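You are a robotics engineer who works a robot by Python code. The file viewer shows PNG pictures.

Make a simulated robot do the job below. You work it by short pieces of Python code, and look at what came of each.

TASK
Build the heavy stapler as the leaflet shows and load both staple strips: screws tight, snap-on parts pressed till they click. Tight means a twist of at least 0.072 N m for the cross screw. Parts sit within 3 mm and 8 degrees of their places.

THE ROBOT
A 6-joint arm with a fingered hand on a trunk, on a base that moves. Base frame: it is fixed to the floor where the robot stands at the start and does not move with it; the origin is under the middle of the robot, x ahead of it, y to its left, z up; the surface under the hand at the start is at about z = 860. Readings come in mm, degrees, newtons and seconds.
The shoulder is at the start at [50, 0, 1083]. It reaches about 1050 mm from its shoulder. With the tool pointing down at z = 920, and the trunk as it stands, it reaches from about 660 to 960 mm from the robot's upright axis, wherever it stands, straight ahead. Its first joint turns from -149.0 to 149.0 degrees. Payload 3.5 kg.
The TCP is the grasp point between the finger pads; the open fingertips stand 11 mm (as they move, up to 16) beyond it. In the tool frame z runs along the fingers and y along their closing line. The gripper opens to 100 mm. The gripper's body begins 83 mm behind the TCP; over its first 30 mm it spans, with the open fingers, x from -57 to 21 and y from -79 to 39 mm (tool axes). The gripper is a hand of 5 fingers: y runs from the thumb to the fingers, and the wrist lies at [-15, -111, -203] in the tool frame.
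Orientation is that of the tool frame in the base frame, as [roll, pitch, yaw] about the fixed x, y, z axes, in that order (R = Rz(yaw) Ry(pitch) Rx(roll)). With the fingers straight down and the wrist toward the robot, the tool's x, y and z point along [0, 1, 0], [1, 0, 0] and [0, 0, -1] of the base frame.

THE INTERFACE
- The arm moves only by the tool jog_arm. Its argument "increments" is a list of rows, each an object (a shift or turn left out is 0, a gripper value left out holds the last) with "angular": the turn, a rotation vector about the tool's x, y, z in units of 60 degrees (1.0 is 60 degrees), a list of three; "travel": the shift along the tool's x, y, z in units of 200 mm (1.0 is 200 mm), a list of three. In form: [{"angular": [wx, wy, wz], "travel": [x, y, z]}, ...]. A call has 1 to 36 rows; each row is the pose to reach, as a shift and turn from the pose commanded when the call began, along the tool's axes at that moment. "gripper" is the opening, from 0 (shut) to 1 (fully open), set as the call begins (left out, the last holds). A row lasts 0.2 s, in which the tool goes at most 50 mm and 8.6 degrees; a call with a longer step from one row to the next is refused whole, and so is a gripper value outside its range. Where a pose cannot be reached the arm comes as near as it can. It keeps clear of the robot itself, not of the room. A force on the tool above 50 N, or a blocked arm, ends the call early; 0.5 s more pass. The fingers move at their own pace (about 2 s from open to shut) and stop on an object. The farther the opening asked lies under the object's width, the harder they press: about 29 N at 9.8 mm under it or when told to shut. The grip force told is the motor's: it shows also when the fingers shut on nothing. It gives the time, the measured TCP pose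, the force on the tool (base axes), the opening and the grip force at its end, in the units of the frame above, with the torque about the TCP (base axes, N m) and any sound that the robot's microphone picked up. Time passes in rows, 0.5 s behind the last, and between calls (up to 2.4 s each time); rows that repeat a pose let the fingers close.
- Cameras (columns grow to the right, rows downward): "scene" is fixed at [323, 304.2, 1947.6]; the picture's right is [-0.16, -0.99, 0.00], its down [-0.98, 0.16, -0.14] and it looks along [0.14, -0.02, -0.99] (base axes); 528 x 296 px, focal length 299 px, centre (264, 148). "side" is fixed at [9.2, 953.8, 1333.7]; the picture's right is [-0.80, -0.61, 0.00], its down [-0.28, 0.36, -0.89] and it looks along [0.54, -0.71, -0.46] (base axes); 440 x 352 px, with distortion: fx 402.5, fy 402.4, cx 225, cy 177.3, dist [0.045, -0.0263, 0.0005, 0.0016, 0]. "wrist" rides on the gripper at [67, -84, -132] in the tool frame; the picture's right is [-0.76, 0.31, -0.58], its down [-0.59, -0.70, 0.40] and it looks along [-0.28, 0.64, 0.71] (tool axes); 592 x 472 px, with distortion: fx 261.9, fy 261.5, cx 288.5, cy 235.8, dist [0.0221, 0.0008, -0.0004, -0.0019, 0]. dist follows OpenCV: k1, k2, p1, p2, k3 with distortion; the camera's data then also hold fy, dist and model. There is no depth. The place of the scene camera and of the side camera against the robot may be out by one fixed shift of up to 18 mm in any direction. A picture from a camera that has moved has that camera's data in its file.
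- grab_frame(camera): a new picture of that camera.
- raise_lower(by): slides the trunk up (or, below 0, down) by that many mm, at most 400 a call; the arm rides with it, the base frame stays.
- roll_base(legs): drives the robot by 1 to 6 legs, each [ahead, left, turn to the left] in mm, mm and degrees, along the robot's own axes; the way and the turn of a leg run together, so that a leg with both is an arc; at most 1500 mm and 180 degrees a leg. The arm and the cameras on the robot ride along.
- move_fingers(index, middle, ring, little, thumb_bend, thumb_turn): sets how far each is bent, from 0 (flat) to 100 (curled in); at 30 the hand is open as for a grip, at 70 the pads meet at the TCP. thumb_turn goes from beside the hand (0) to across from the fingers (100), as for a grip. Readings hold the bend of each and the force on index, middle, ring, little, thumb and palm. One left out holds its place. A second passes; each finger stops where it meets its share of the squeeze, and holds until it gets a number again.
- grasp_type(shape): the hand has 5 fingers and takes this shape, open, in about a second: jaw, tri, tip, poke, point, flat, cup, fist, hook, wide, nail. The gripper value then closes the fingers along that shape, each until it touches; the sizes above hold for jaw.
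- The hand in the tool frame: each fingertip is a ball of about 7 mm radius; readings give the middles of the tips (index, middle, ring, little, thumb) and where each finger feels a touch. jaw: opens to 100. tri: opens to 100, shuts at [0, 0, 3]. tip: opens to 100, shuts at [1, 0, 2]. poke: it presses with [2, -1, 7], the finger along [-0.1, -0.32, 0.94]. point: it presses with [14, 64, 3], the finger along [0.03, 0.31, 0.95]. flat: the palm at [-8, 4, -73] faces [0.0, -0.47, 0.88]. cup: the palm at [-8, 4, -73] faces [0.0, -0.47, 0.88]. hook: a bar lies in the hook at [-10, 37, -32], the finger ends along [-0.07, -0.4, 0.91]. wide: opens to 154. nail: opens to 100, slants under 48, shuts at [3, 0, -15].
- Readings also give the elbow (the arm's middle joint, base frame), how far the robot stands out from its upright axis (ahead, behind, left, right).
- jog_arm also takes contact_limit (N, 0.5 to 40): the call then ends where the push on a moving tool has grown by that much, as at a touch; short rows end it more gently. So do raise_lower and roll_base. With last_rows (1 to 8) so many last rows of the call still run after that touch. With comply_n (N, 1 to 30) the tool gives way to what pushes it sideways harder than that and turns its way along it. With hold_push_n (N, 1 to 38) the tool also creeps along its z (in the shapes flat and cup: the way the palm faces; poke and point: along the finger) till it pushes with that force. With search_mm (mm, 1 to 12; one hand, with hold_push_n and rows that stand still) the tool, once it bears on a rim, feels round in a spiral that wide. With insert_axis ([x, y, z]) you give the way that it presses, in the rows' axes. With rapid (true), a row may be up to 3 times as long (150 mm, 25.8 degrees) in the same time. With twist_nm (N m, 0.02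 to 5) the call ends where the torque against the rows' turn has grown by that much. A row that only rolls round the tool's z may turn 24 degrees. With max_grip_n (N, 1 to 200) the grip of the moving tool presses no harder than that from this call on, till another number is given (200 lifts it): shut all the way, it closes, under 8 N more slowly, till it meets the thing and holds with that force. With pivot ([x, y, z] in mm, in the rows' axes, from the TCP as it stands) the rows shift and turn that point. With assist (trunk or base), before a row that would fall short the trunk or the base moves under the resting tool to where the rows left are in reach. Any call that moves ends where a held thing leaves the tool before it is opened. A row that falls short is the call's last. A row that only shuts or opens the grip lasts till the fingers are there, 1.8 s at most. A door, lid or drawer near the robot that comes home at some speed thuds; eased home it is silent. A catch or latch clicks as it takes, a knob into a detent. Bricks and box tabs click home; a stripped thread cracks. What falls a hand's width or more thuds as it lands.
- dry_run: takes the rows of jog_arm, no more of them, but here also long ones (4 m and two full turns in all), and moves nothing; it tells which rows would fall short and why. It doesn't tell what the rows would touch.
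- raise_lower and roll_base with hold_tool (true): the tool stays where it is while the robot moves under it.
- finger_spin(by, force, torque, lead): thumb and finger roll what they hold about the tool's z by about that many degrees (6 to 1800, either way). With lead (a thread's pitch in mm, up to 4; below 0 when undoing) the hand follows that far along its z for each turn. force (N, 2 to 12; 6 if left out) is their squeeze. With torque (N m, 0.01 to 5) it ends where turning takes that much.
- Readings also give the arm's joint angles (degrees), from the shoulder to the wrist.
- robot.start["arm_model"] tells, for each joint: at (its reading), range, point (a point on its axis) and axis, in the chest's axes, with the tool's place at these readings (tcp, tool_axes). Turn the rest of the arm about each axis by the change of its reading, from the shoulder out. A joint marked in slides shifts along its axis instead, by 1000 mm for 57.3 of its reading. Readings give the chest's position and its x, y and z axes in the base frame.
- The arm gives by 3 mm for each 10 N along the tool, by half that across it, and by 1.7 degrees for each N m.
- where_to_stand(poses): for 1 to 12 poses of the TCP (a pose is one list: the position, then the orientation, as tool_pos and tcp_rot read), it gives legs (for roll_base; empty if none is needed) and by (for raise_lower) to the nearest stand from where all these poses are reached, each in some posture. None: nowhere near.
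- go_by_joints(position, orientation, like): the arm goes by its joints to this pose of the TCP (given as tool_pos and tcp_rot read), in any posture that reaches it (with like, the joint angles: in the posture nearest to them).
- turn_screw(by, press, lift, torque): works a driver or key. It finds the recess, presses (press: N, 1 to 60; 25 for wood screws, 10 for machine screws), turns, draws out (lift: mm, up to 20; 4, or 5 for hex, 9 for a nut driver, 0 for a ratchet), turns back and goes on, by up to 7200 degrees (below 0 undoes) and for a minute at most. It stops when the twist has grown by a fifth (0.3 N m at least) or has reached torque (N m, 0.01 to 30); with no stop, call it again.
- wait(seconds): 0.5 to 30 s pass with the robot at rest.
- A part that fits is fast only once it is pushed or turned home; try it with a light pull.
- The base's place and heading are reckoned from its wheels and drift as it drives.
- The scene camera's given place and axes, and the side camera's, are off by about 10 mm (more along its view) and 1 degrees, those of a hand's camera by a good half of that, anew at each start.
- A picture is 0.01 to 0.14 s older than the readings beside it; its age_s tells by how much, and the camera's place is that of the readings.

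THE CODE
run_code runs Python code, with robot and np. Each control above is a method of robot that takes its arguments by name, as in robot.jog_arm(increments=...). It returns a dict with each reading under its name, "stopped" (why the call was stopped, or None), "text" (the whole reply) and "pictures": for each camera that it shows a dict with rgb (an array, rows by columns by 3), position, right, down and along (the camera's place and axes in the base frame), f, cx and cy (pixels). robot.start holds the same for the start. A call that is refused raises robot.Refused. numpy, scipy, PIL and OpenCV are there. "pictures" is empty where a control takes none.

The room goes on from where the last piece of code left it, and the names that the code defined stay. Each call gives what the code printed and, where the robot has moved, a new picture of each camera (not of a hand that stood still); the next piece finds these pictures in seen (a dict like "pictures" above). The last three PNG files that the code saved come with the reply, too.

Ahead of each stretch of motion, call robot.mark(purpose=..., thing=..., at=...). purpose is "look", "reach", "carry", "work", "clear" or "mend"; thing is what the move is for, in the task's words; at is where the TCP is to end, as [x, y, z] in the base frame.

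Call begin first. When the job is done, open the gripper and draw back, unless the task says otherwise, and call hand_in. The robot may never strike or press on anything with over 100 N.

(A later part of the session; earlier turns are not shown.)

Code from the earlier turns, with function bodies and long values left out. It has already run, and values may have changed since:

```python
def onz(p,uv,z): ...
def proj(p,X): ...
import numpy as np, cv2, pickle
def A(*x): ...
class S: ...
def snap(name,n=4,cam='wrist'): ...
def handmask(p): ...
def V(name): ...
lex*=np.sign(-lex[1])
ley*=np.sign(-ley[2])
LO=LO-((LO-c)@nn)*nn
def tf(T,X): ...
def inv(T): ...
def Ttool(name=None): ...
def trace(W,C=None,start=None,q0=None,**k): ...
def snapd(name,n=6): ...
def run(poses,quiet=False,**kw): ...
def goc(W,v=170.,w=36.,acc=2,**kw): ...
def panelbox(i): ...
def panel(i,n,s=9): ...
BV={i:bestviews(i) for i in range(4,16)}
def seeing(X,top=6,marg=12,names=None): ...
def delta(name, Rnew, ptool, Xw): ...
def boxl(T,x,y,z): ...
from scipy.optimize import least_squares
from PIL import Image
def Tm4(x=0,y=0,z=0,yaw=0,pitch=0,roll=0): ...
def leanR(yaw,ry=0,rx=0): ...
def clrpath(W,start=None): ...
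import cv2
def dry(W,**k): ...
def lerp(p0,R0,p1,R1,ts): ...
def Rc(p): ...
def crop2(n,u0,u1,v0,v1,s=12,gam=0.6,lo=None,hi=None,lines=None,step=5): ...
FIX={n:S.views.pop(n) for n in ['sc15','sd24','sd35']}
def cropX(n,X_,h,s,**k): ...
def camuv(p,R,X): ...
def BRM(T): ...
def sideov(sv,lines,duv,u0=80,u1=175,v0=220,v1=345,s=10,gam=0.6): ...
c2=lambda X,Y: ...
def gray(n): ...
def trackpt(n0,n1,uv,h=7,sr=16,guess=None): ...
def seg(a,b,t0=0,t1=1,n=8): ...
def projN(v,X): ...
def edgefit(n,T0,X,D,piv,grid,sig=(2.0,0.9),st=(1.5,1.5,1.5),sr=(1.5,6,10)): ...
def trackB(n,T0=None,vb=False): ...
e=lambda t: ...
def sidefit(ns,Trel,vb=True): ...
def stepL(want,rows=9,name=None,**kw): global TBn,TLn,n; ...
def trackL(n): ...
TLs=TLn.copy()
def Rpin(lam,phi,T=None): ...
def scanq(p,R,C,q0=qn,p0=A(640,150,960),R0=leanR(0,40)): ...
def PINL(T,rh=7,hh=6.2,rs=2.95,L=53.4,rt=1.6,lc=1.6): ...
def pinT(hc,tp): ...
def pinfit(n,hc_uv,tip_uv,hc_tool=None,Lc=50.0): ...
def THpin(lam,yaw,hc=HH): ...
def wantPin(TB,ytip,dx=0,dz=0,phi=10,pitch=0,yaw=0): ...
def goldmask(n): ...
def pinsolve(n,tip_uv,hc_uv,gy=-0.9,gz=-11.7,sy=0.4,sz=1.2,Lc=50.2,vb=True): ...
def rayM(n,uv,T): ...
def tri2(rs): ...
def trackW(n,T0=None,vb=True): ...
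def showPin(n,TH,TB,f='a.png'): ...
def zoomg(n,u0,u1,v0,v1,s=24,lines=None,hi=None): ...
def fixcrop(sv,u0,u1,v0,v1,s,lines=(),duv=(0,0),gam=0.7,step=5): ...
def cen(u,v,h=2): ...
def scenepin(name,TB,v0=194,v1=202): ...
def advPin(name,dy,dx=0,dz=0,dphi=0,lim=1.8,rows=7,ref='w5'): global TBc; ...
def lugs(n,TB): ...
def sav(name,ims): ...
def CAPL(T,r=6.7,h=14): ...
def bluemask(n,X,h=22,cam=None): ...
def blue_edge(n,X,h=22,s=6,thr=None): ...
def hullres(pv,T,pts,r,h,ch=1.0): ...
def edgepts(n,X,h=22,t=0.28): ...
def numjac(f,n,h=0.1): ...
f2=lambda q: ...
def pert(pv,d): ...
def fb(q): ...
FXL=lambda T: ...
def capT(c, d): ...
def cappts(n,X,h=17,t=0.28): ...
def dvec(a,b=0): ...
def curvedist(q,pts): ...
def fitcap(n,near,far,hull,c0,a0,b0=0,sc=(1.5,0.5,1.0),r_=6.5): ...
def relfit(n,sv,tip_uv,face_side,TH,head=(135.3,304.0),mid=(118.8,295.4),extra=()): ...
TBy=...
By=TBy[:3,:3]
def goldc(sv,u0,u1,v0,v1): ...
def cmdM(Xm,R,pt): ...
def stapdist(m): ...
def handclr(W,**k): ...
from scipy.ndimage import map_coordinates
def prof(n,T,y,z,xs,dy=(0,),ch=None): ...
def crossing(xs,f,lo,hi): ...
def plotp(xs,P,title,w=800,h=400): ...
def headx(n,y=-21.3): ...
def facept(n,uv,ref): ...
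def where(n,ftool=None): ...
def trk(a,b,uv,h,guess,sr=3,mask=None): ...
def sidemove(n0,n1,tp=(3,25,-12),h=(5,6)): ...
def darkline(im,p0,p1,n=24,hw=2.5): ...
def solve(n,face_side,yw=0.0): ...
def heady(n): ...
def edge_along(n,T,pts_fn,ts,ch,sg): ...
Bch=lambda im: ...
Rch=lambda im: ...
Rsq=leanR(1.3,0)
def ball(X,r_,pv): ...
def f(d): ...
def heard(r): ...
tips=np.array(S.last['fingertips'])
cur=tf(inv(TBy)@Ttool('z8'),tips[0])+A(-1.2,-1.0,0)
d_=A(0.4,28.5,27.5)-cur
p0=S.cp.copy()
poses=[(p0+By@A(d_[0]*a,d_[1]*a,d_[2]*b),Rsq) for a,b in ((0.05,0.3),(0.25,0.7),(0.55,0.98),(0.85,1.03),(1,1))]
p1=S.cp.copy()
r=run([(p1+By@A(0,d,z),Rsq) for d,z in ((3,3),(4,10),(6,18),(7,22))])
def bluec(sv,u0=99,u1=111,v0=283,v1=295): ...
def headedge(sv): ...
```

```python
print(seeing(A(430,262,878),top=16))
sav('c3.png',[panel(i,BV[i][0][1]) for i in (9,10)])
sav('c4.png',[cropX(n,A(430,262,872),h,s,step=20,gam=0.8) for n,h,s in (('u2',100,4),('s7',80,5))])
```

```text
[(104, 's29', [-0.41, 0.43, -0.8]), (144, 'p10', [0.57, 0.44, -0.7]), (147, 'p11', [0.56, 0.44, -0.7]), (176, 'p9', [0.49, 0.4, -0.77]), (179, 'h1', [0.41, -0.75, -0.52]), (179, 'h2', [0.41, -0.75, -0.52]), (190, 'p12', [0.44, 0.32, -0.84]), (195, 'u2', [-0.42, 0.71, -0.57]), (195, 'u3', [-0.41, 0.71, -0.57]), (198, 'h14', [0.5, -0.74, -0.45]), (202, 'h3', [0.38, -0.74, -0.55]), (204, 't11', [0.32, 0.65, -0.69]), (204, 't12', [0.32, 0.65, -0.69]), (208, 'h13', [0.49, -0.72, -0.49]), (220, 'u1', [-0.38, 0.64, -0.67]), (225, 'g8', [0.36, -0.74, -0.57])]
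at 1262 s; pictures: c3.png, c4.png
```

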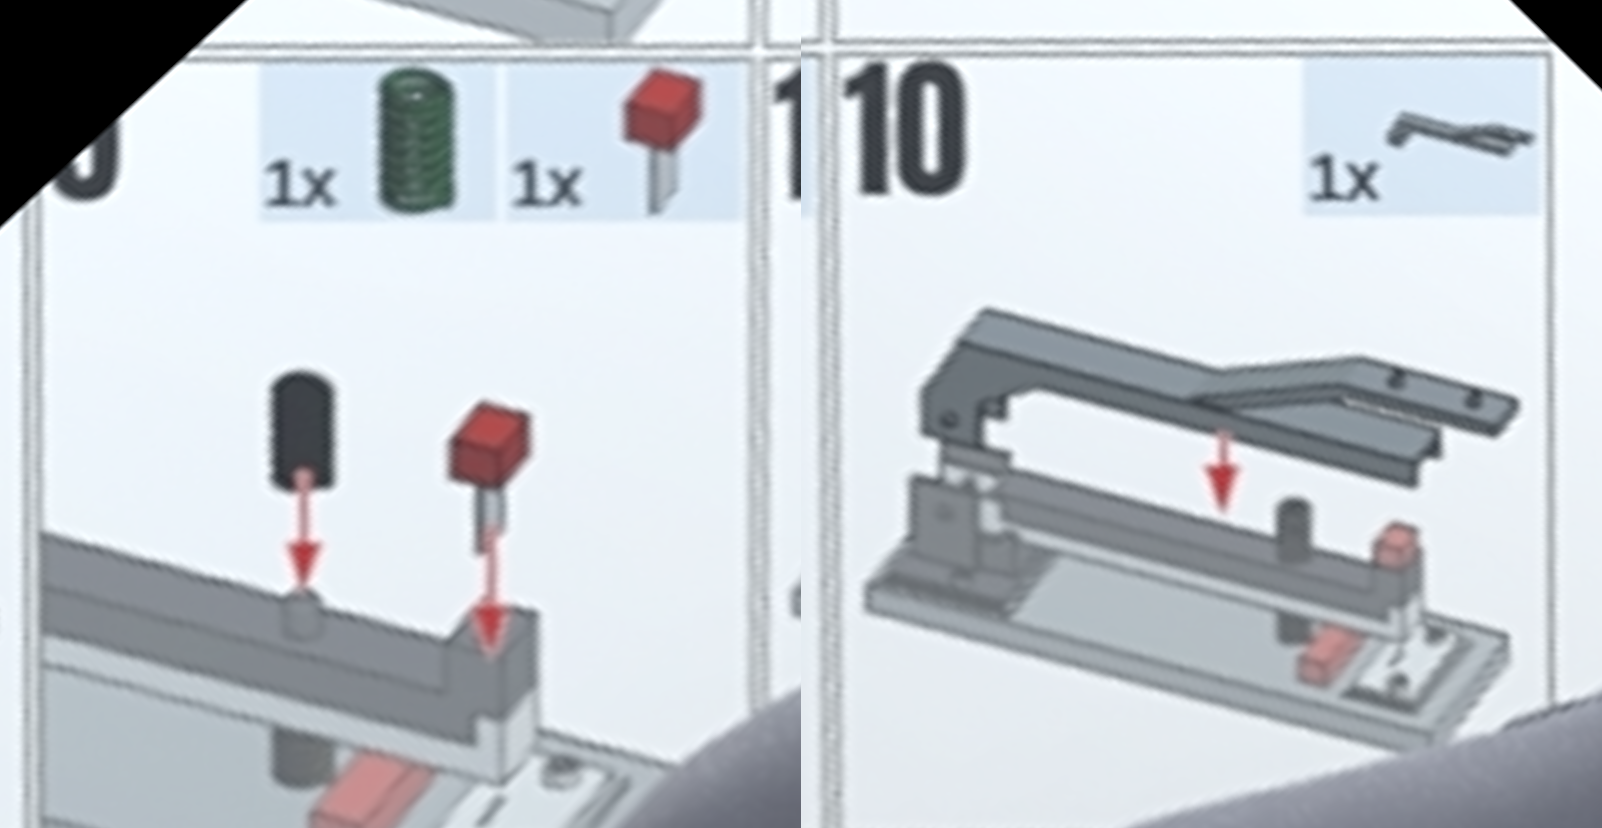

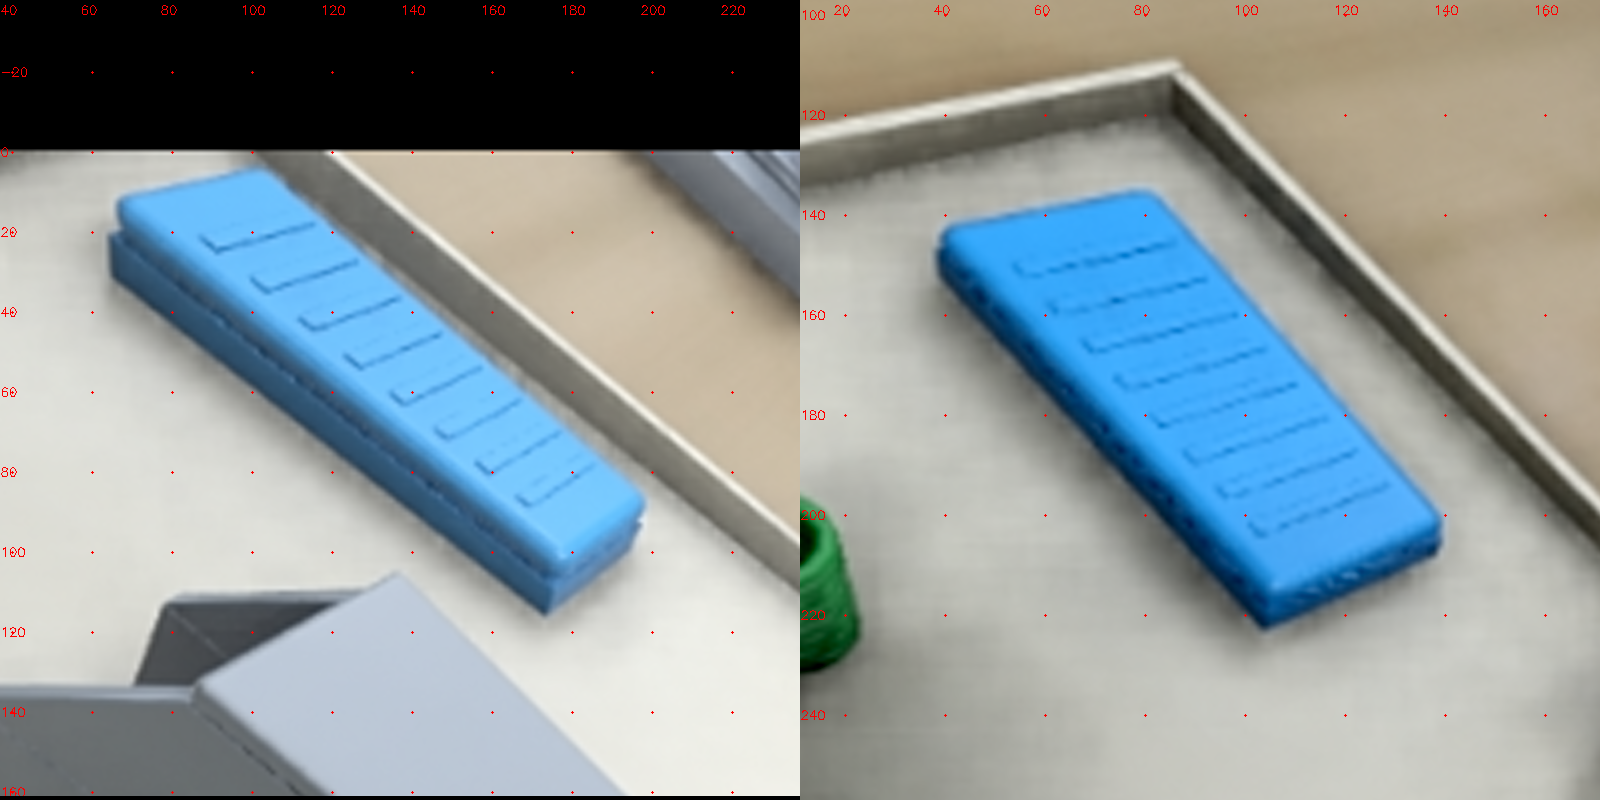

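```python
def padpts(hx,hy,h,r_=2.2,h0=7):
    P=[(a*hx,b*hy,z) for a in(-1,1) for b in(-1,1) for z in (0,h0)]
    for a in(-1,1):
        for b in(-1,1):
            for t in np.radians([0,30,60,90]):
                for e_ in np.radians([0,30,60,90]): P.append((a*(hx-r_+r_*np.cos(t)*np.cos(e_)),b*(hy-r_+r_*np.sin(t)*np.cos(e_)),h-r_+r_*np.sin(e_)))
    return np.array(P)
def padedge(n,X,h,t=0.3,s=4):
    v=S.views[n]; u=proj(V(n),X); im=v['f32'].astype(np.float32); u0,v0=int(u[0]-h),int(u[1]-h)
    big=cv2.warpAffine(im,np.array([[s,0,-u0*s],[0,s,-v0*s]],np.float32),(2*h*s,2*h*s),flags=cv2.INTER_CUBIC)
    bl=(big[...,2]-big[...,0])/(big.sum(2)/3+20); m=(bl>t).astype(np.uint8)
    cs,_=cv2.findContours(m,cv2.RETR_EXTERNAL,cv2.CHAIN_APPROX_NONE); c=max(cs,key=len)[:,0,:].astype(float); return c[::24]/s+[u0,v0]
def hullP(pv,P,pts):
    H=cv2.convexHull(proj(pv,P).astype(np.float32)); return np.array([cv2.pointPolygonTest(H,(float(a),float(b)),True) for a,b in pts])
nm=['u2','s7','u1']; EP={n:padedge(n,A(430,262,872),95) for n in nm}; VP={n:V(n) for n in nm}
def f(q): return np.concatenate([hullP(VP[n],tf(Tm4(q[3+2*i],q[4+2*i],865.4,q[9]),padpts(*q[:3])),EP[n]) for i,n in enumerate(nm)])
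s_=least_squares(f,[39,16,12,430,262,430,262,430,262,6.7],jac=numjac(f,10),loss='soft_l1',f_scale=0.5); q=s_.x; print(q.round(2),np.std(s_.fun).round(2))
PHX,PHY,PH=q[:3]; TPad=Tm4(q[3],q[4],865.4,q[9])
PADL=lambda T:boxl(T,(-PHX,PHX),(-PHY,PHY),(0,PH))
print('tray inner corner',onz(V('s7'),(85.3,120.7),865.4),tf(inv(TPad),onz(V('s7'),(85.3,120.7),865.4)).round(1))
sav('c4.png',[cropX(n,A(430,262,872),h,s,step=20,gam=0.8,lines=PADL(Tm4(q[3+2*i],q[4+2*i],865.4,q[9]))) for i,(n,h,s) in enumerate((('u2',80,5),('s7',66,6)))])
```

```text
[ 39.37  16.46  14.66 431.1  263.14 430.5  263.14 430.43 264.03   2.93] 0.15
tray inner corner [366.79 295.28 865.4 ] [-62.6  35.4   0. ]
at 1262 s; pictures: c4.png
```

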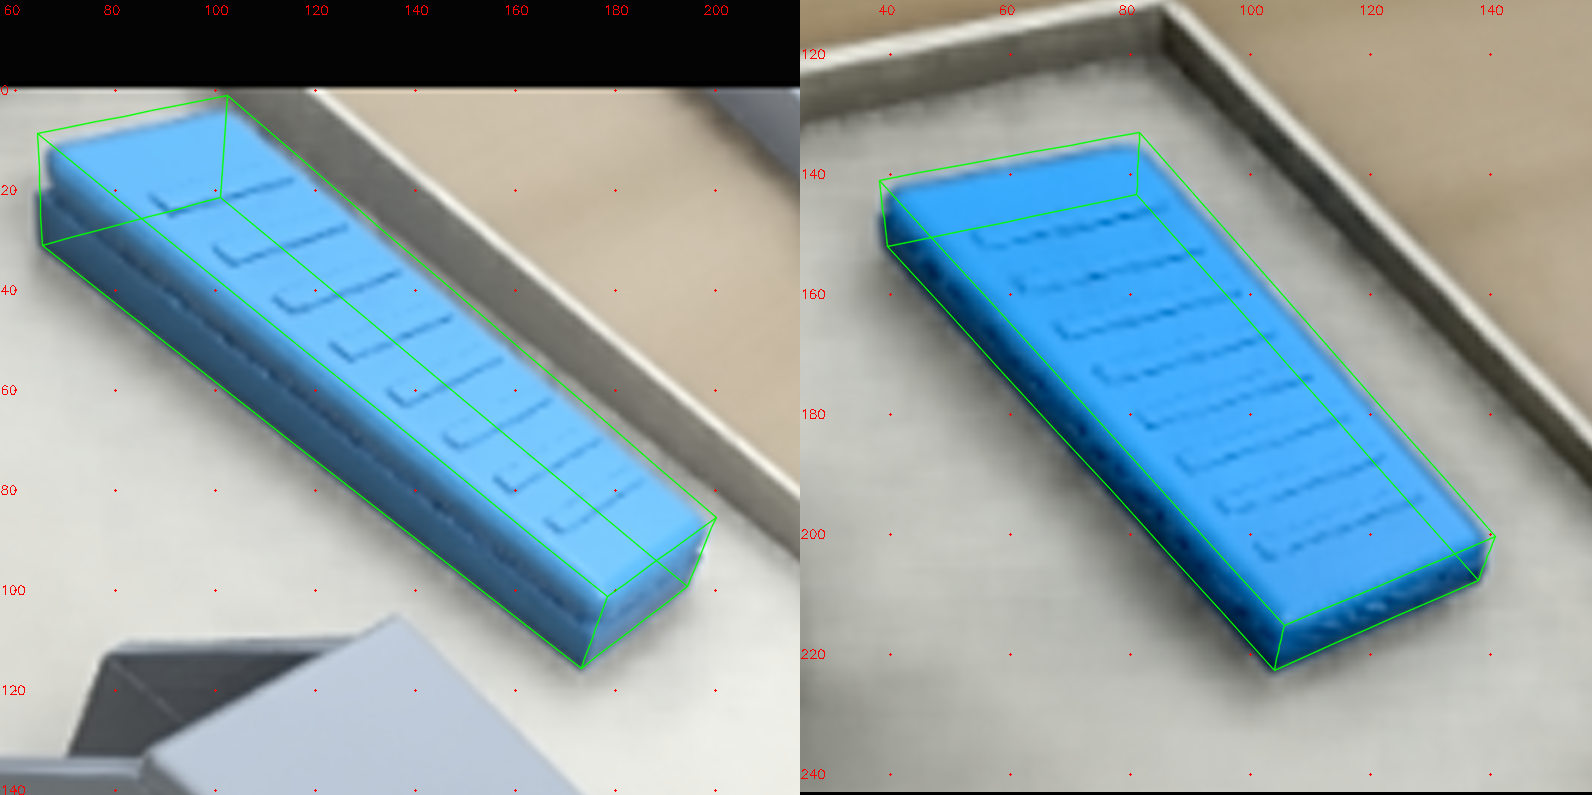

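```python
def bestviews(X,top=5):
    out=[]
    for n in S.views:
        if 'fixed' in S.views[n]: continue
        try: p=V(n)
        except Exception: continue
        Y=(X-np.array(p['position']))@Rc(p)
        if Y[2]<20 or np.hypot(Y[0],Y[1])/Y[2]>1.4: continue
        u=proj(p,X)
        if (u<25).any() or u[0]>566 or u[1]>446 or handmask(p)[int(u[1]),int(u[0])]: continue
        a=proj(p,X+lex)-u; b=proj(p,X+ley)-u; out.append((round(np.linalg.svd(np.c_[a,b])[1][1],2),n))
    return sorted(out)[::-1][:top]
x0,y0=panelbox(14); X=LO+lex*(x0-4+600/9)+ley*(y0-2+370/9); bv=bestviews(X); print(bv)
ims=[]
for _,n in bv[:2]:
    im=panel(14,n,s=27)[750:1500,1000:2350]; ims.append(im)
Image.fromarray(np.vstack(ims)).save('c3.png')
```

```text
[(np.float64(2.48), 'a7'), (np.float64(2.43), 'a6'), (np.float64(2.05), 'a5'), (np.float64(1.55), 'h2'), (np.float64(1.55), 'h1')]
at 1262 s; pictures: c3.png
```

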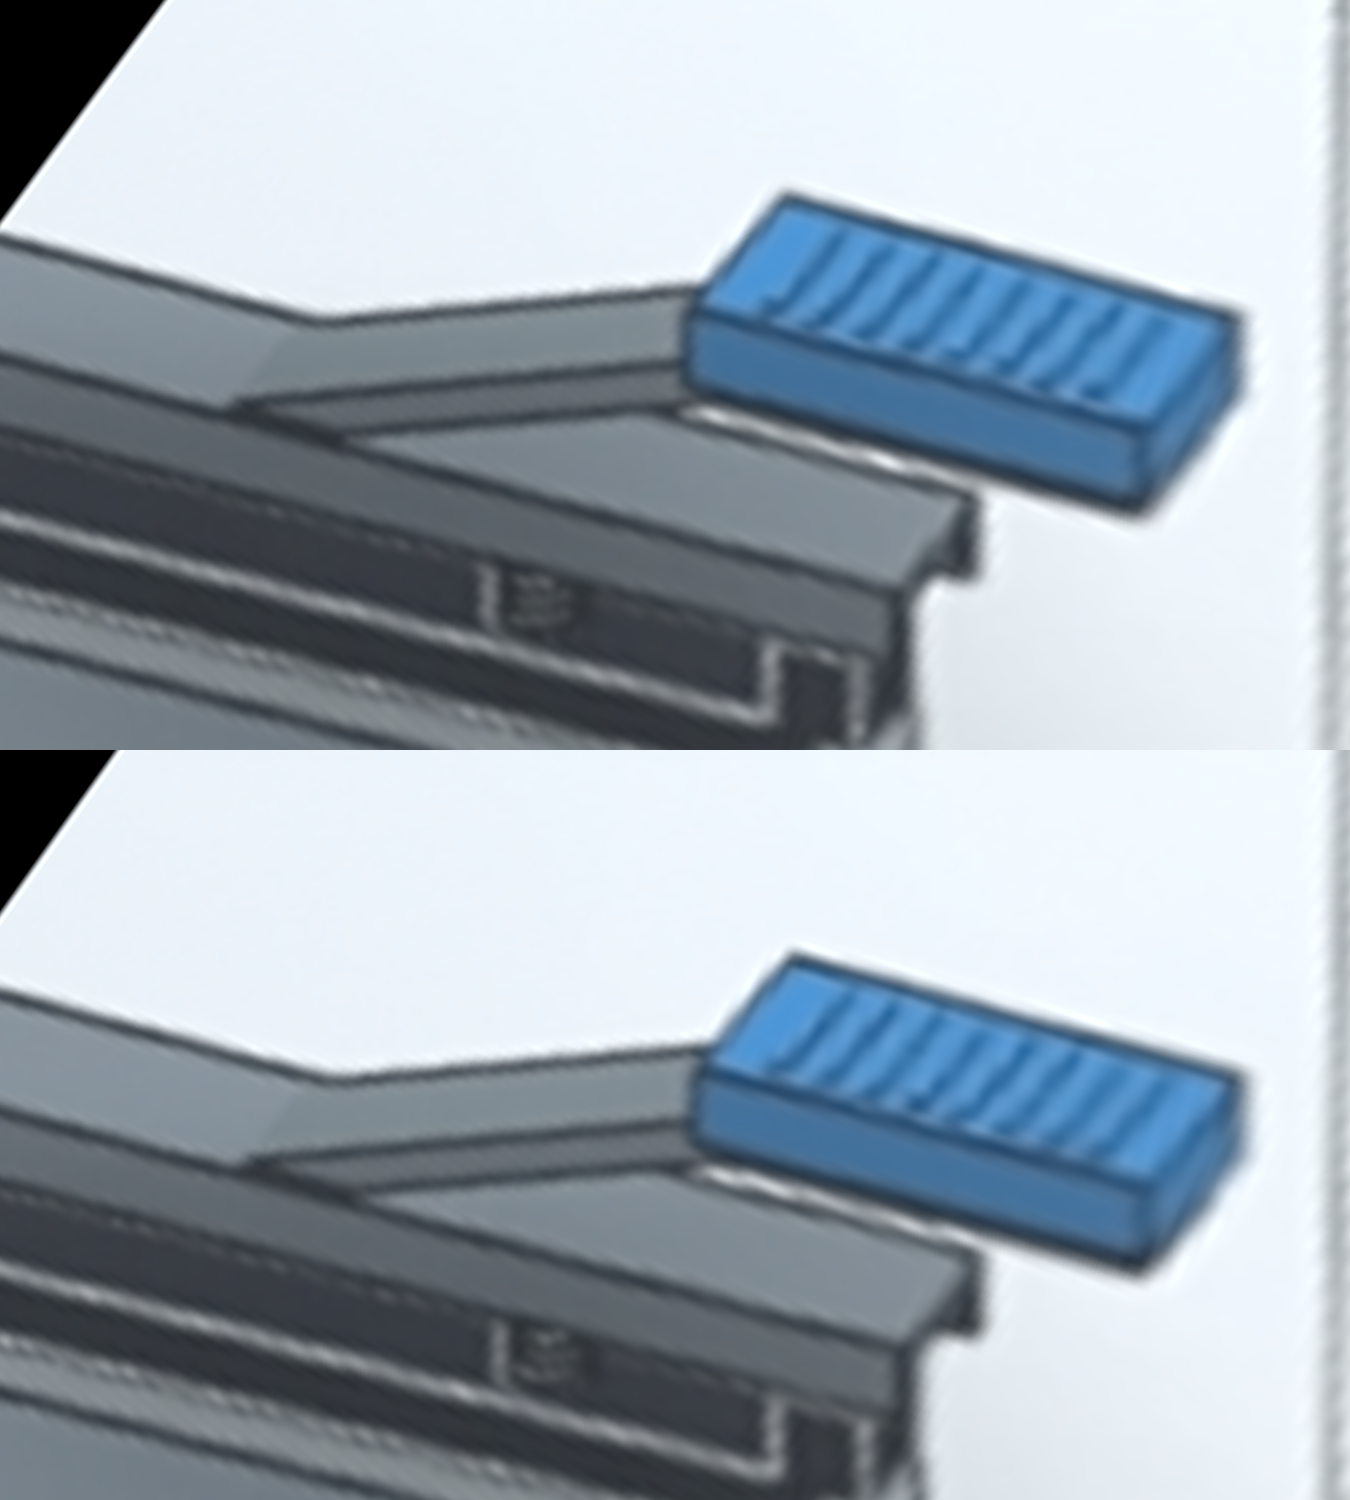

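```python
def pview(n,X,hmm,size=520):
    d=np.linalg.norm(np.array(V(n)['position'])-X); h=int(hmm*262/d*1.2)+1; return cropX(n,X,h,size/(2*h),step=50,gam=0.6)
Xa=tf(TPad,A(-39,0,6)); Xb=tf(TPad,A(39,0,6))
la=seeing(Xa,top=30); lb=seeing(Xb,top=30); print([(d,n,v) for d,n,v in la if v[0]>0.2]); print([(d,n,v) for d,n,v in lb if v[0]<-0.2])
A1=[pview(n,Xa,30) for d,n,v in la if v[0]>0.3][:7:2]; B1=[pview(n,Xb,30) for d,n,v in lb if v[0]<-0.25][:4]
sav('c3.png',A1); sav('c4.png',B1)
```

```text
[(124, 'p10', [0.39, 0.47, -0.79]), (126, 'p11', [0.39, 0.47, -0.79]), (156, 'p9', [0.34, 0.42, -0.85]), (158, 'h1', [0.25, -0.78, -0.57]), (158, 'h2', [0.25, -0.78, -0.57]), (169, 'p12', [0.29, 0.33, -0.9]), (181, 'h3', [0.23, -0.77, -0.6]), (204, 'g8', [0.23, -0.76, -0.61]), (251, 'h10', [0.42, -0.9, -0.09]), (251, 'h9', [0.43, -0.9, -0.12]), (252, 'h11', [0.42, -0.9, -0.08]), (252, 'h12', [0.42, -0.9, -0.08]), (254, 'p7', [0.21, -0.89, -0.4]), (254, 'u0', [0.22, -0.77, -0.6]), (255, 't23', [0.22, -0.77, -0.6]), (263, 'p6', [0.21, -0.88, -0.43]), (266, 't22', [0.21, -0.75, -0.63]), (270, 'r8', [0.21, -0.73, -0.65])]
[(113, 's27', [-0.28, 0.43, -0.86]), (113, 's28', [-0.28, 0.43, -0.86]), (114, 's30', [-0.28, 0.44, -0.85]), (141, 's26', [-0.23, 0.35, -0.91]), (149, 's31', [-0.21, 0.34, -0.91]), (212, 'u3', [-0.27, 0.74, -0.61]), (213, 'u2', [-0.27, 0.74, -0.61]), (239, 'u1', [-0.25, 0.66, -0.7]), (245, 's8', [-0.34, 0.34, -0.88]), (247, 's7', [-0.34, 0.35, -0.87]), (253, 'u4', [-0.24, 0.64, -0.73]), (264, 's15', [-0.53, 0.71, -0.46])]
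at 1262 s; pictures: none, as the robot has not moved
```

```python
A1=[pview(n,Xa,30,480) for n in ('p10','p9','h1','h10')]; B1=[pview(n,Xb,30,480) for n in ('s27','s26','u3','s15')]
sav('c3.png',A1); sav('c4.png',B1)
```

```text
at 1262 s; pictures: c3.png, c4.png
```

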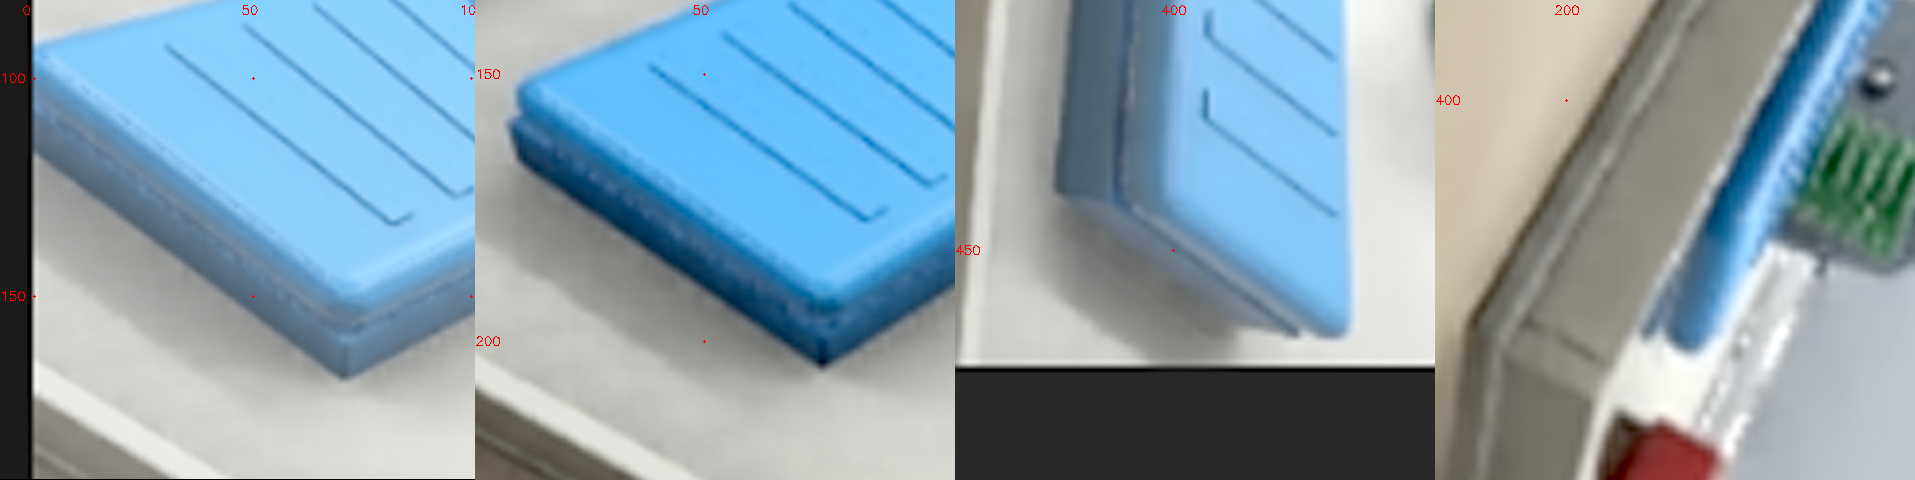

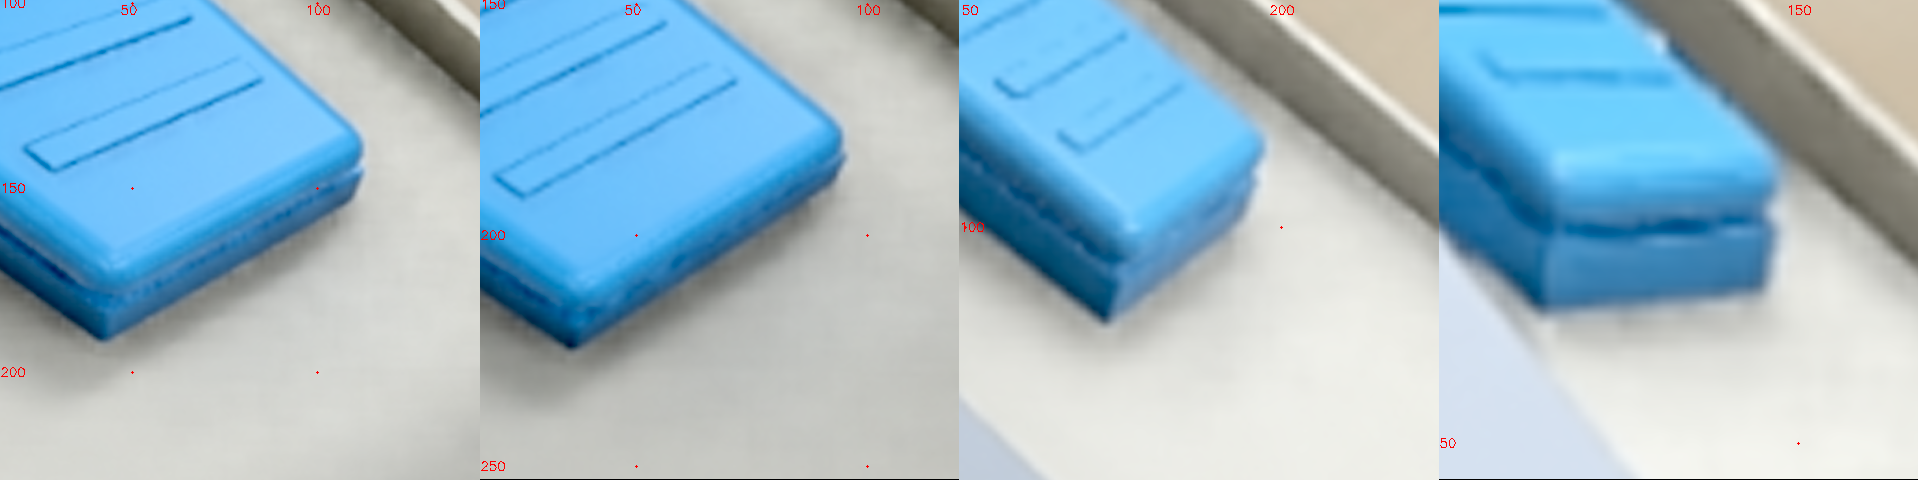

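```python
PC=A(430.7,263.3,865.4)
Rpl=leanR(7.7,0); HC=tf(TLs,A(243.8,0,77)); print(HC, S.cp)
p0=S.cp.copy()
for yw in (92.9,-87.1):
    Rp=leanR(yw,0)
    W1=[(p0+A(10,0,62),Rsq)]
    W2=[(A(415,560,1045),leanR(1.3+(yw-1.3)*0.35,0)),(A(432,390,1045),leanR(1.3+(yw-1.3)*0.8,0)),(A(428,275,960),Rp),(PC+A(-3,-3,45),Rp)]
    W3=[(PC+A(-3,-3,14),Rp),(PC+A(5,5,90),Rp),(A(450,340,1025),leanR(7.7+(yw-7.7)*0.65,0)),(HC+A(5,-10,45),leanR(7.7+(yw-7.7)*0.1,0)),(HC+A(-3,-3,14),Rpl)]
    print(yw,dry(W1+W2)[:120].replace('\n',' ')); print(dry(W1+W2+W3[:1])[:120].replace('\n',' '));print(dry(W1+W2+W3)[:120].replace('\n',' ')); print(clrpath(W1+W2+W3)); Q=trace(W1+W2+W3)
```

```text
[410.17 443.42 985.48] [358.23 679.95 945.71]
92.9 every row is in reach fingertips at the last pose, as now bent (base frame): [[423.0, 314.0, 907.0], [439.0, 330.0, 907.
every row is in reach fingertips at the last pose, as now bent (base frame): [[423.0, 314.0, 876.0], [439.0, 330.0, 876.
every row is in reach fingertips at the last pose, as now bent (base frame): [[461.0, 456.0, 996.0], [479.0, 441.0, 996.
{'dmin': np.int64(502), 'dmax': np.int64(711), 'wrist': np.int64(264), 'cam': np.int64(263), 'hand': np.int64(81), 'icam': 0, 'n': 35}
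n 35 min [-64.6  81.2   0.    1.1 -34.3 -79.  -86.1] max [-14.3  97.    0.   13.1  37.5 -58.6  69.4] end [-47.7  92.3   0.    2.6 -25.4 -64.6  45.5] bad []
-87.1 every row is in reach fingertips at the last pose, as now bent (base frame): [[440.0, 212.0, 907.0], [424.0, 195.0, 907.
every row is in reach fingertips at the last pose, as now bent (base frame): [[440.0, 212.0, 876.0], [424.0, 195.0, 876.
every row is in reach fingertips at the last pose, as now bent (base frame): [[461.0, 456.0, 996.0], [479.0, 441.0, 996.
{'dmin': np.int64(527), 'dmax': np.int64(712), 'wrist': np.int64(201), 'cam': np.int64(99), 'hand': np.int64(112), 'icam': 19, 'n': 36}
n 36 min [ -64.6   82.4    0.     2.6  -37.1 -110.4   45.5] max [-37.1  95.9   0.   13.2 -25.4 -64.6 122.8] end [-47.7  92.3   0.    2.6 -25.4 -64.6  45.5] bad []
at 1262 s; pictures: scene, wrist, side
```

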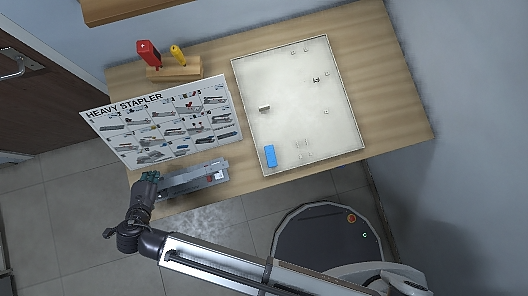

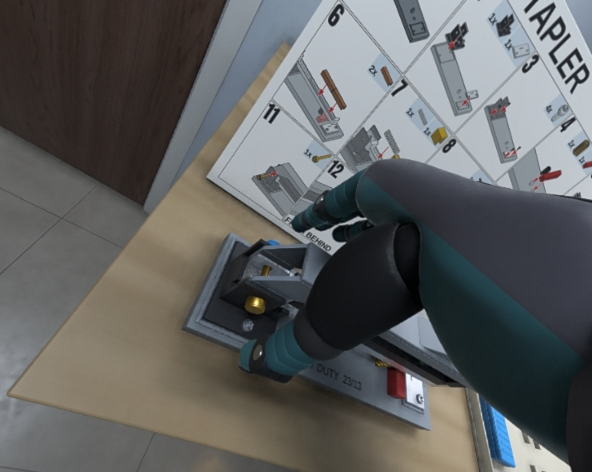

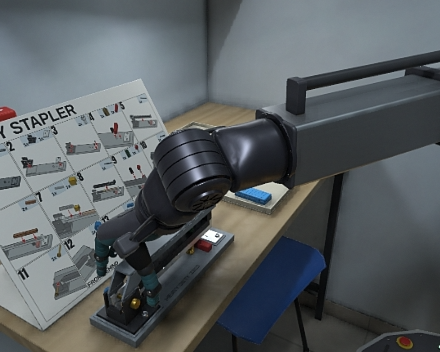

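```python
Rp=leanR(92.9,0)
robot.mark(purpose='clear',thing='hinge pin and cap',at=(p0+A(12,-5,62)).tolist())
r=goc([(p0+A(12,-5,62),Rsq)],v=140)
robot.mark(purpose='reach',thing='blue pad',at=(PC+A(-3,-3,42)).tolist())
r=robot.grasp_type(shape='tri'); S.last=r
W2=[(A(412,560,1042),leanR(33,0)),(A(430,385,1042),leanR(76,0)),(A(428,272,965),Rp),(PC+A(-3,-3,42),Rp)]
t=dry(W2,v=190,w=38); assert t.startswith('every'),t
r=goc(W2,v=190,w=38,gripper=0.43,max_grip_n=10)
print(r['bend'],r['fingertips'])
snapd('A1',8)
sav('c3.png',[cropX('A1',PC+A(0,0,7),85,6,step=20,gam=0.8,lines=PADL(Tm4(*PC,2.93)))])
```

```text
t 1263.2 pos [373.1, 679.3, 1005.3] rot [180.0, 0.2, 91.5] F [0.3, -0.7, 0.4] T [0.02, 0.0, -0.02] w 83.0 gf 0.0 stop None
    joints allow a turn about the tool's z of: [50.0, -140.0] | stops so far: 1, the hardest at 53 N
    meas-cmd [ 2.87  4.35 -2.41] [-0.2 -0.   0.2] q [-63.5, 92.2, 0.0, 13.4, -33.4, -75.7, 65.9] chest z 1181.8
t 1268.0 pos [432.3, 263.1, 905.4] rot [-179.9, -0.2, -177.2] F [-0.4, -0.1, 0.1] T [-0.02, -0.04, -0.01] w 43.9 gf 0.0 stop None
    joints allow a turn about the tool's z of: [20.0, -80.0] | stops so far: 1, the hardest at 53 N
    meas-cmd [ 4.6  2.8 -2. ] [-0.11  0.19 -0.1 ] q [-14.6, 81.8, 0.0, 2.8, 37.3, -76.5, -85.3] chest z 1182.0
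[53.0, 53.0, 94.0, 96.0, 53.0, 100.0] [[8.9, 29.2, 3.6], [-9.6, 29.6, 3.9], [-23.6, -17.1, -40.8], [-33.0, -16.0, -48.9], [-0.4, -30.3, 3.2]]
at 1268 s; pictures: scene, wrist, side, c3.png
```

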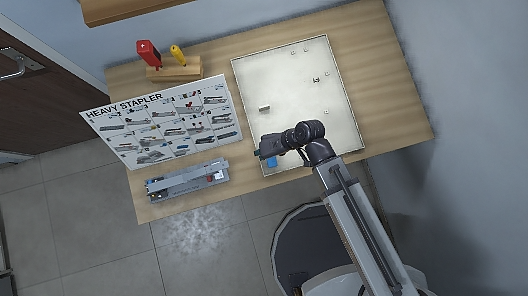

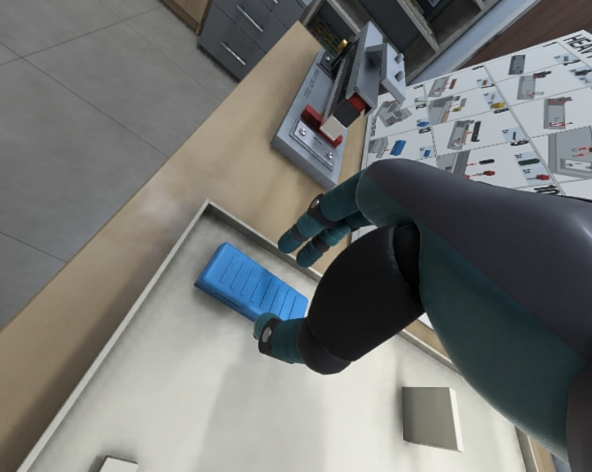

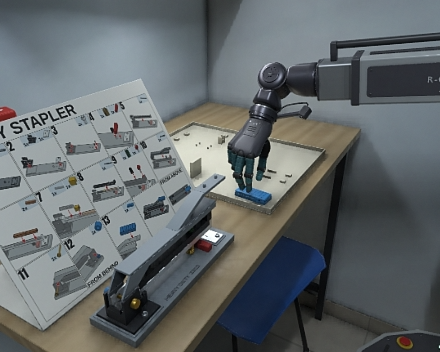

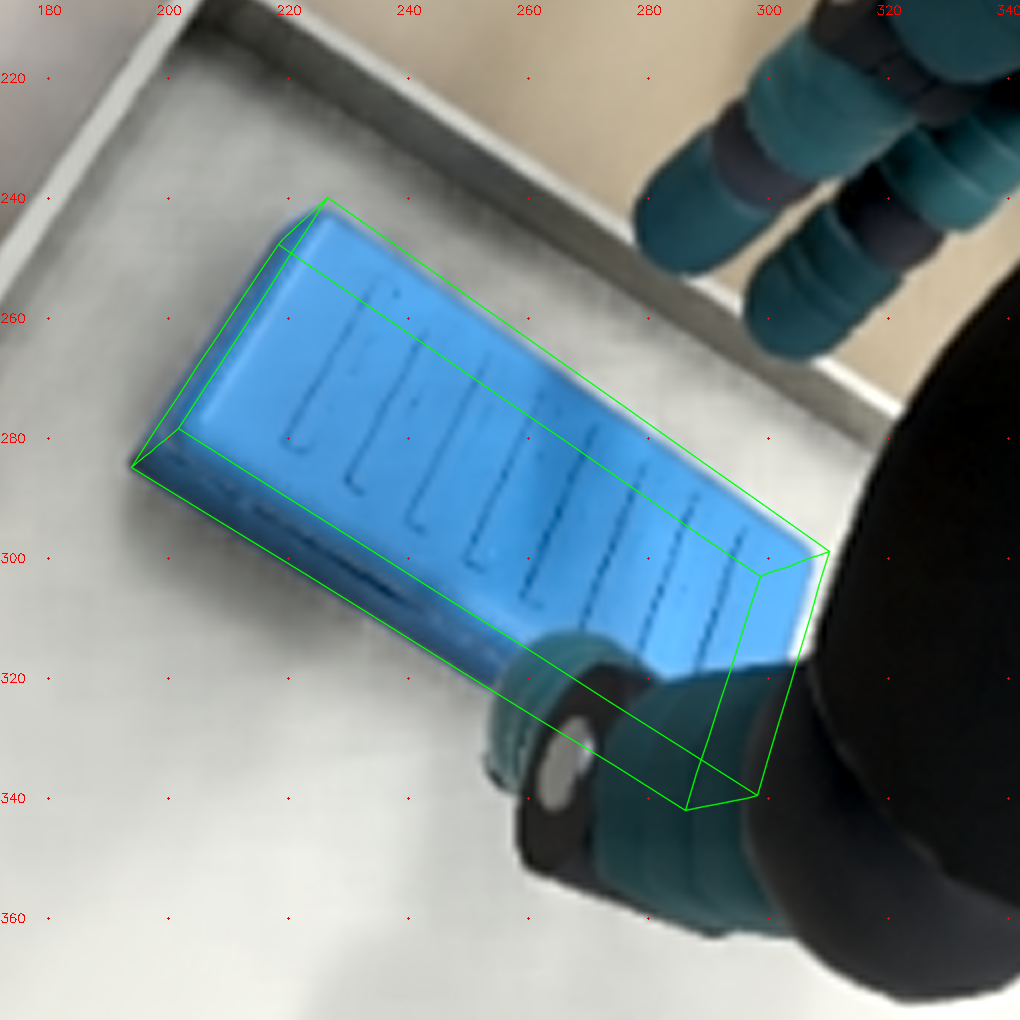

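```python
Ea=padedge('A1',PC+A(0,0,7),70); Va=V('A1')
keep=np.array([not handmask(Va)[int(v),int(u)] for u,v in Ea]) & ~((Ea[:,1]>308)&(Ea[:,0]>250)); Ea=Ea[keep]
f=lambda q:hullP(Va,tf(Tm4(q[0],q[1],865.4,q[2]),padpts(PHX,PHY,PH)),Ea)
s_=least_squares(f,[430.7,263.3,2.9],jac=numjac(f,3),loss='soft_l1',f_scale=0.5); print(s_.x.round(2),np.std(s_.fun).round(2),len(Ea))
TPad=Tm4(s_.x[0],s_.x[1],865.4,s_.x[2]); Rp=leanR(90+s_.x[2]+0.1,0)
pg=delta('A1',Rp,(0,0.8,3.3),tf(TPad,A(0,0,10.3))); print(pg,S.cp)
robot.mark(purpose='reach',thing='blue pad',at=pg.tolist())
p0=S.cp.copy(); R0=S.cR.copy()
r=run(lerp(p0,R0,pg+A(0,0,12),Rp,[0.25,0.65,1.0]),quiet=True)
r=run([(pg+A(0,0,z),Rp) for z in (7.5,4,1.5,0)],contact_limit=2.5)
print(r['fingertips'],r['finger forces'],r.get('touch'))
snapd('A2',6)
sav('c3.png',[cropX('A2',PC+A(0,0,7),85,6,step=20,gam=0.8,lines=PADL(TPad))])
```

```text
[430.27 263.45   2.96] 0.22 31
[424.55 260.01 880.93] [427.7 260.3 907.4]
t 1270.1 pos [428.8, 262.5, 878.2] rot [-179.9, -0.2, -177.2] F [0.7, -0.5, 0.0] T [-0.01, -0.02, -0.02] w 43.9 gf 0.1 stop None
    joints allow a turn about the tool's z of: [20.0, -90.0] | stops so far: 1, the hardest at 53 N
    meas-cmd [ 4.25  2.49 -2.73] [-0.11  0.19 -0.26] q [-14.7, 78.9, 0.0, 2.9, 37.7, -74.1, -87.0] chest z 1182.0
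[[8.9, 29.2, 3.6], [-9.6, 29.6, 3.9], [-23.6, -17.1, -40.8], [-33.0, -16.0, -48.9], [-0.4, -30.3, 3.2]] [0.0, 0.0, 0.0, 0.1, 0.1, 0.1] None
at 1270 s; pictures: scene, wrist, side, c3.png
```

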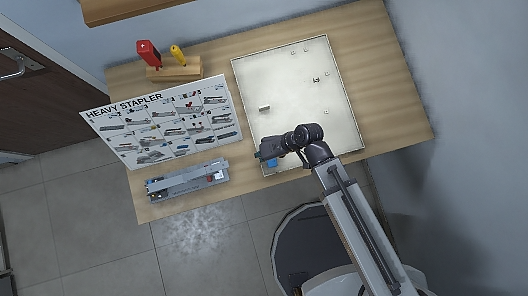

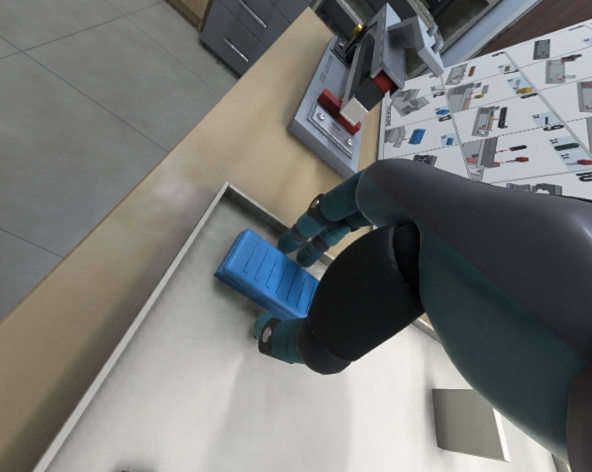

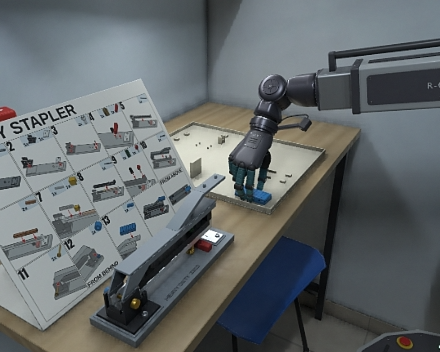

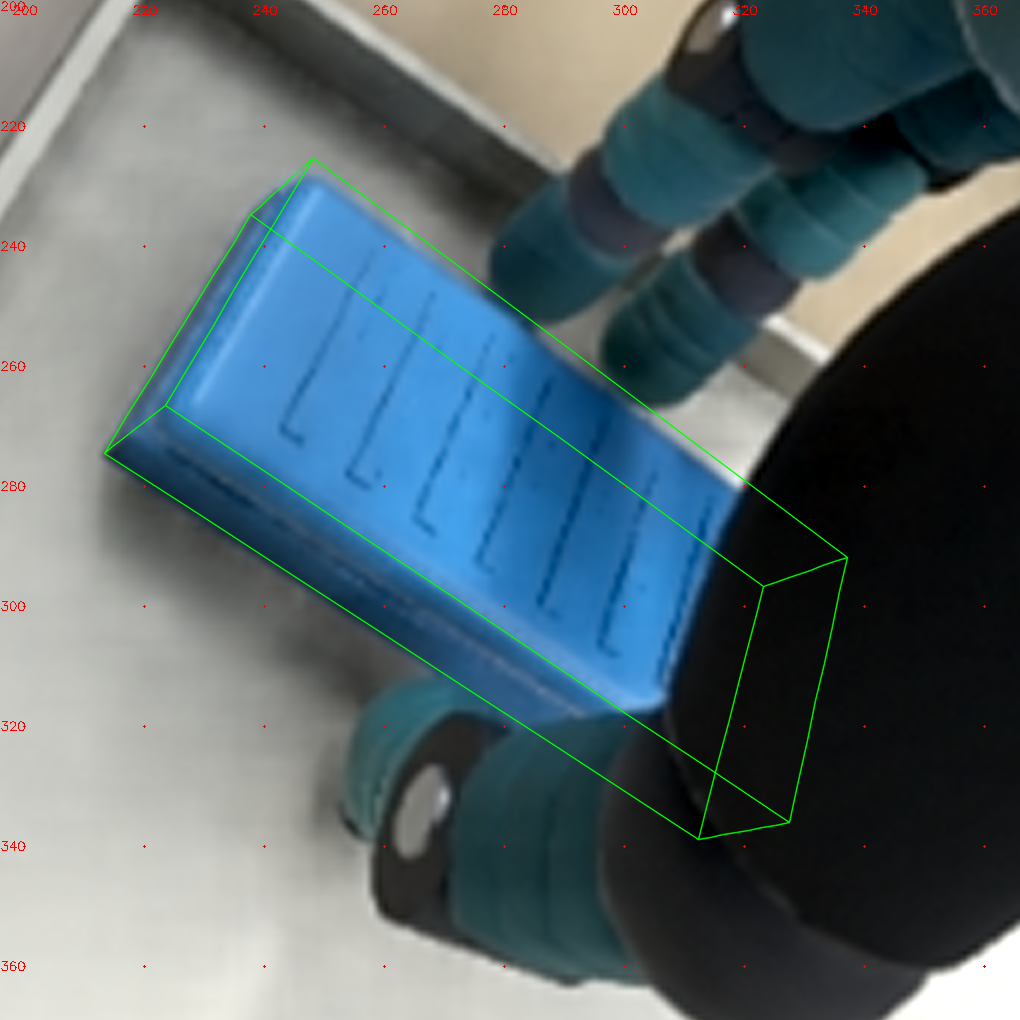

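```python
r=run([(pg,Rp)]*3,gripper=0.0,max_grip_n=10)
print(r['fingertips'],r['finger forces'],r.get('touch'))
snapd('A3',10)
robot.mark(purpose='carry',thing='blue pad',at=(pg+A(0,0,30)).tolist())
r=run([(pg+A(0,0,z),Rp) for z in (2,7,15,24,30)])
print(r['fingertips'],r['finger forces'],r.get('touch'))
snapd('A4',10)
THp=inv(Ttool('A3'))@TPad; print(THp.round(3))
sav('c3.png',[crop2(n,200,340,210,340,s=7,step=20,gam=0.8,lines=PADL(Ttool(n)@THp)) for n in ('A3','A4')])
```

```text
t 1272.0 pos [428.8, 262.5, 878.3] rot [-179.9, -0.1, -177.2] F [0.3, 0.1, 0.5] T [0.02, -0.02, 0.0] w 30.5 gf 9.9 stop None
    mean force: [0.17, -0.12, -0.02] | touch: [[8.5, 17.1, 4.0], [-8.8, 16.8, 3.8], -, -, [-0.7, -16.1, 2.4]] | joints allow a turn about the tool's z of: [20.0, -90.0] | stops so far: 1, the hardest at 53 N
    meas-cmd [ 4.25  2.49 -2.63] [-0.1   0.09 -0.26] q [-14.7, 78.9, 0.0, 2.9, 37.7, -74.1, -87.0] chest z 1182.0
[[9.7, 22.4, 4.6], [-8.7, 21.9, 4.6], [-23.4, -20.1, -49.5], [-31.9, -17.3, -60.0], [-0.4, -22.4, 0.7]] [4.0, 5.0, 0.1, 0.1, 9.0, 0.0] [[8.5, 17.1, 4.0], [-8.8, 16.8, 3.8], None, None, [-0.7, -16.1, 2.4]]
t 1273.6 pos [427.7, 262.1, 908.2] rot [-179.8, 0.0, -176.8] F [-0.5, 0.1, -0.2] T [0.01, 0.04, 0.0] w 30.5 gf 9.6 stop None
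    touch: [[8.8, 16.9, 3.5], [-9.4, 16.5, 4.4], -, -, [-0.4, -16.9, 2.5]] | joints allow a turn about the tool's z of: [20.0, -80.0] | stops so far: 1, the hardest at 53 N
    meas-cmd [ 3.15  2.09 -2.73] [-0.2  -0.01  0.14] q [-14.7, 82.2, 0.0, 2.6, 37.1, -76.9, -85.3] chest z 1182.0
[[9.7, 22.4, 4.6], [-8.7, 21.9, 4.6], [-22.8, -20.3, -54.9], [-32.4, -18.1, -62.4], [-0.4, -22.4, 0.7]] [3.9, 5.0, 0.0, 0.0, 9.0, 0.0] [[8.8, 16.9, 3.5], [-9.4, 16.5, 4.4], None, None, [-0.4, -16.9, 2.5]]
[[-1.    0.    0.    0.02]
 [ 0.    1.   -0.    0.89]
 [-0.   -0.   -1.   13.32]
 [ 0.    0.    0.    1.  ]]
at 1274 s; pictures: scene, wrist, side, c3.png
```

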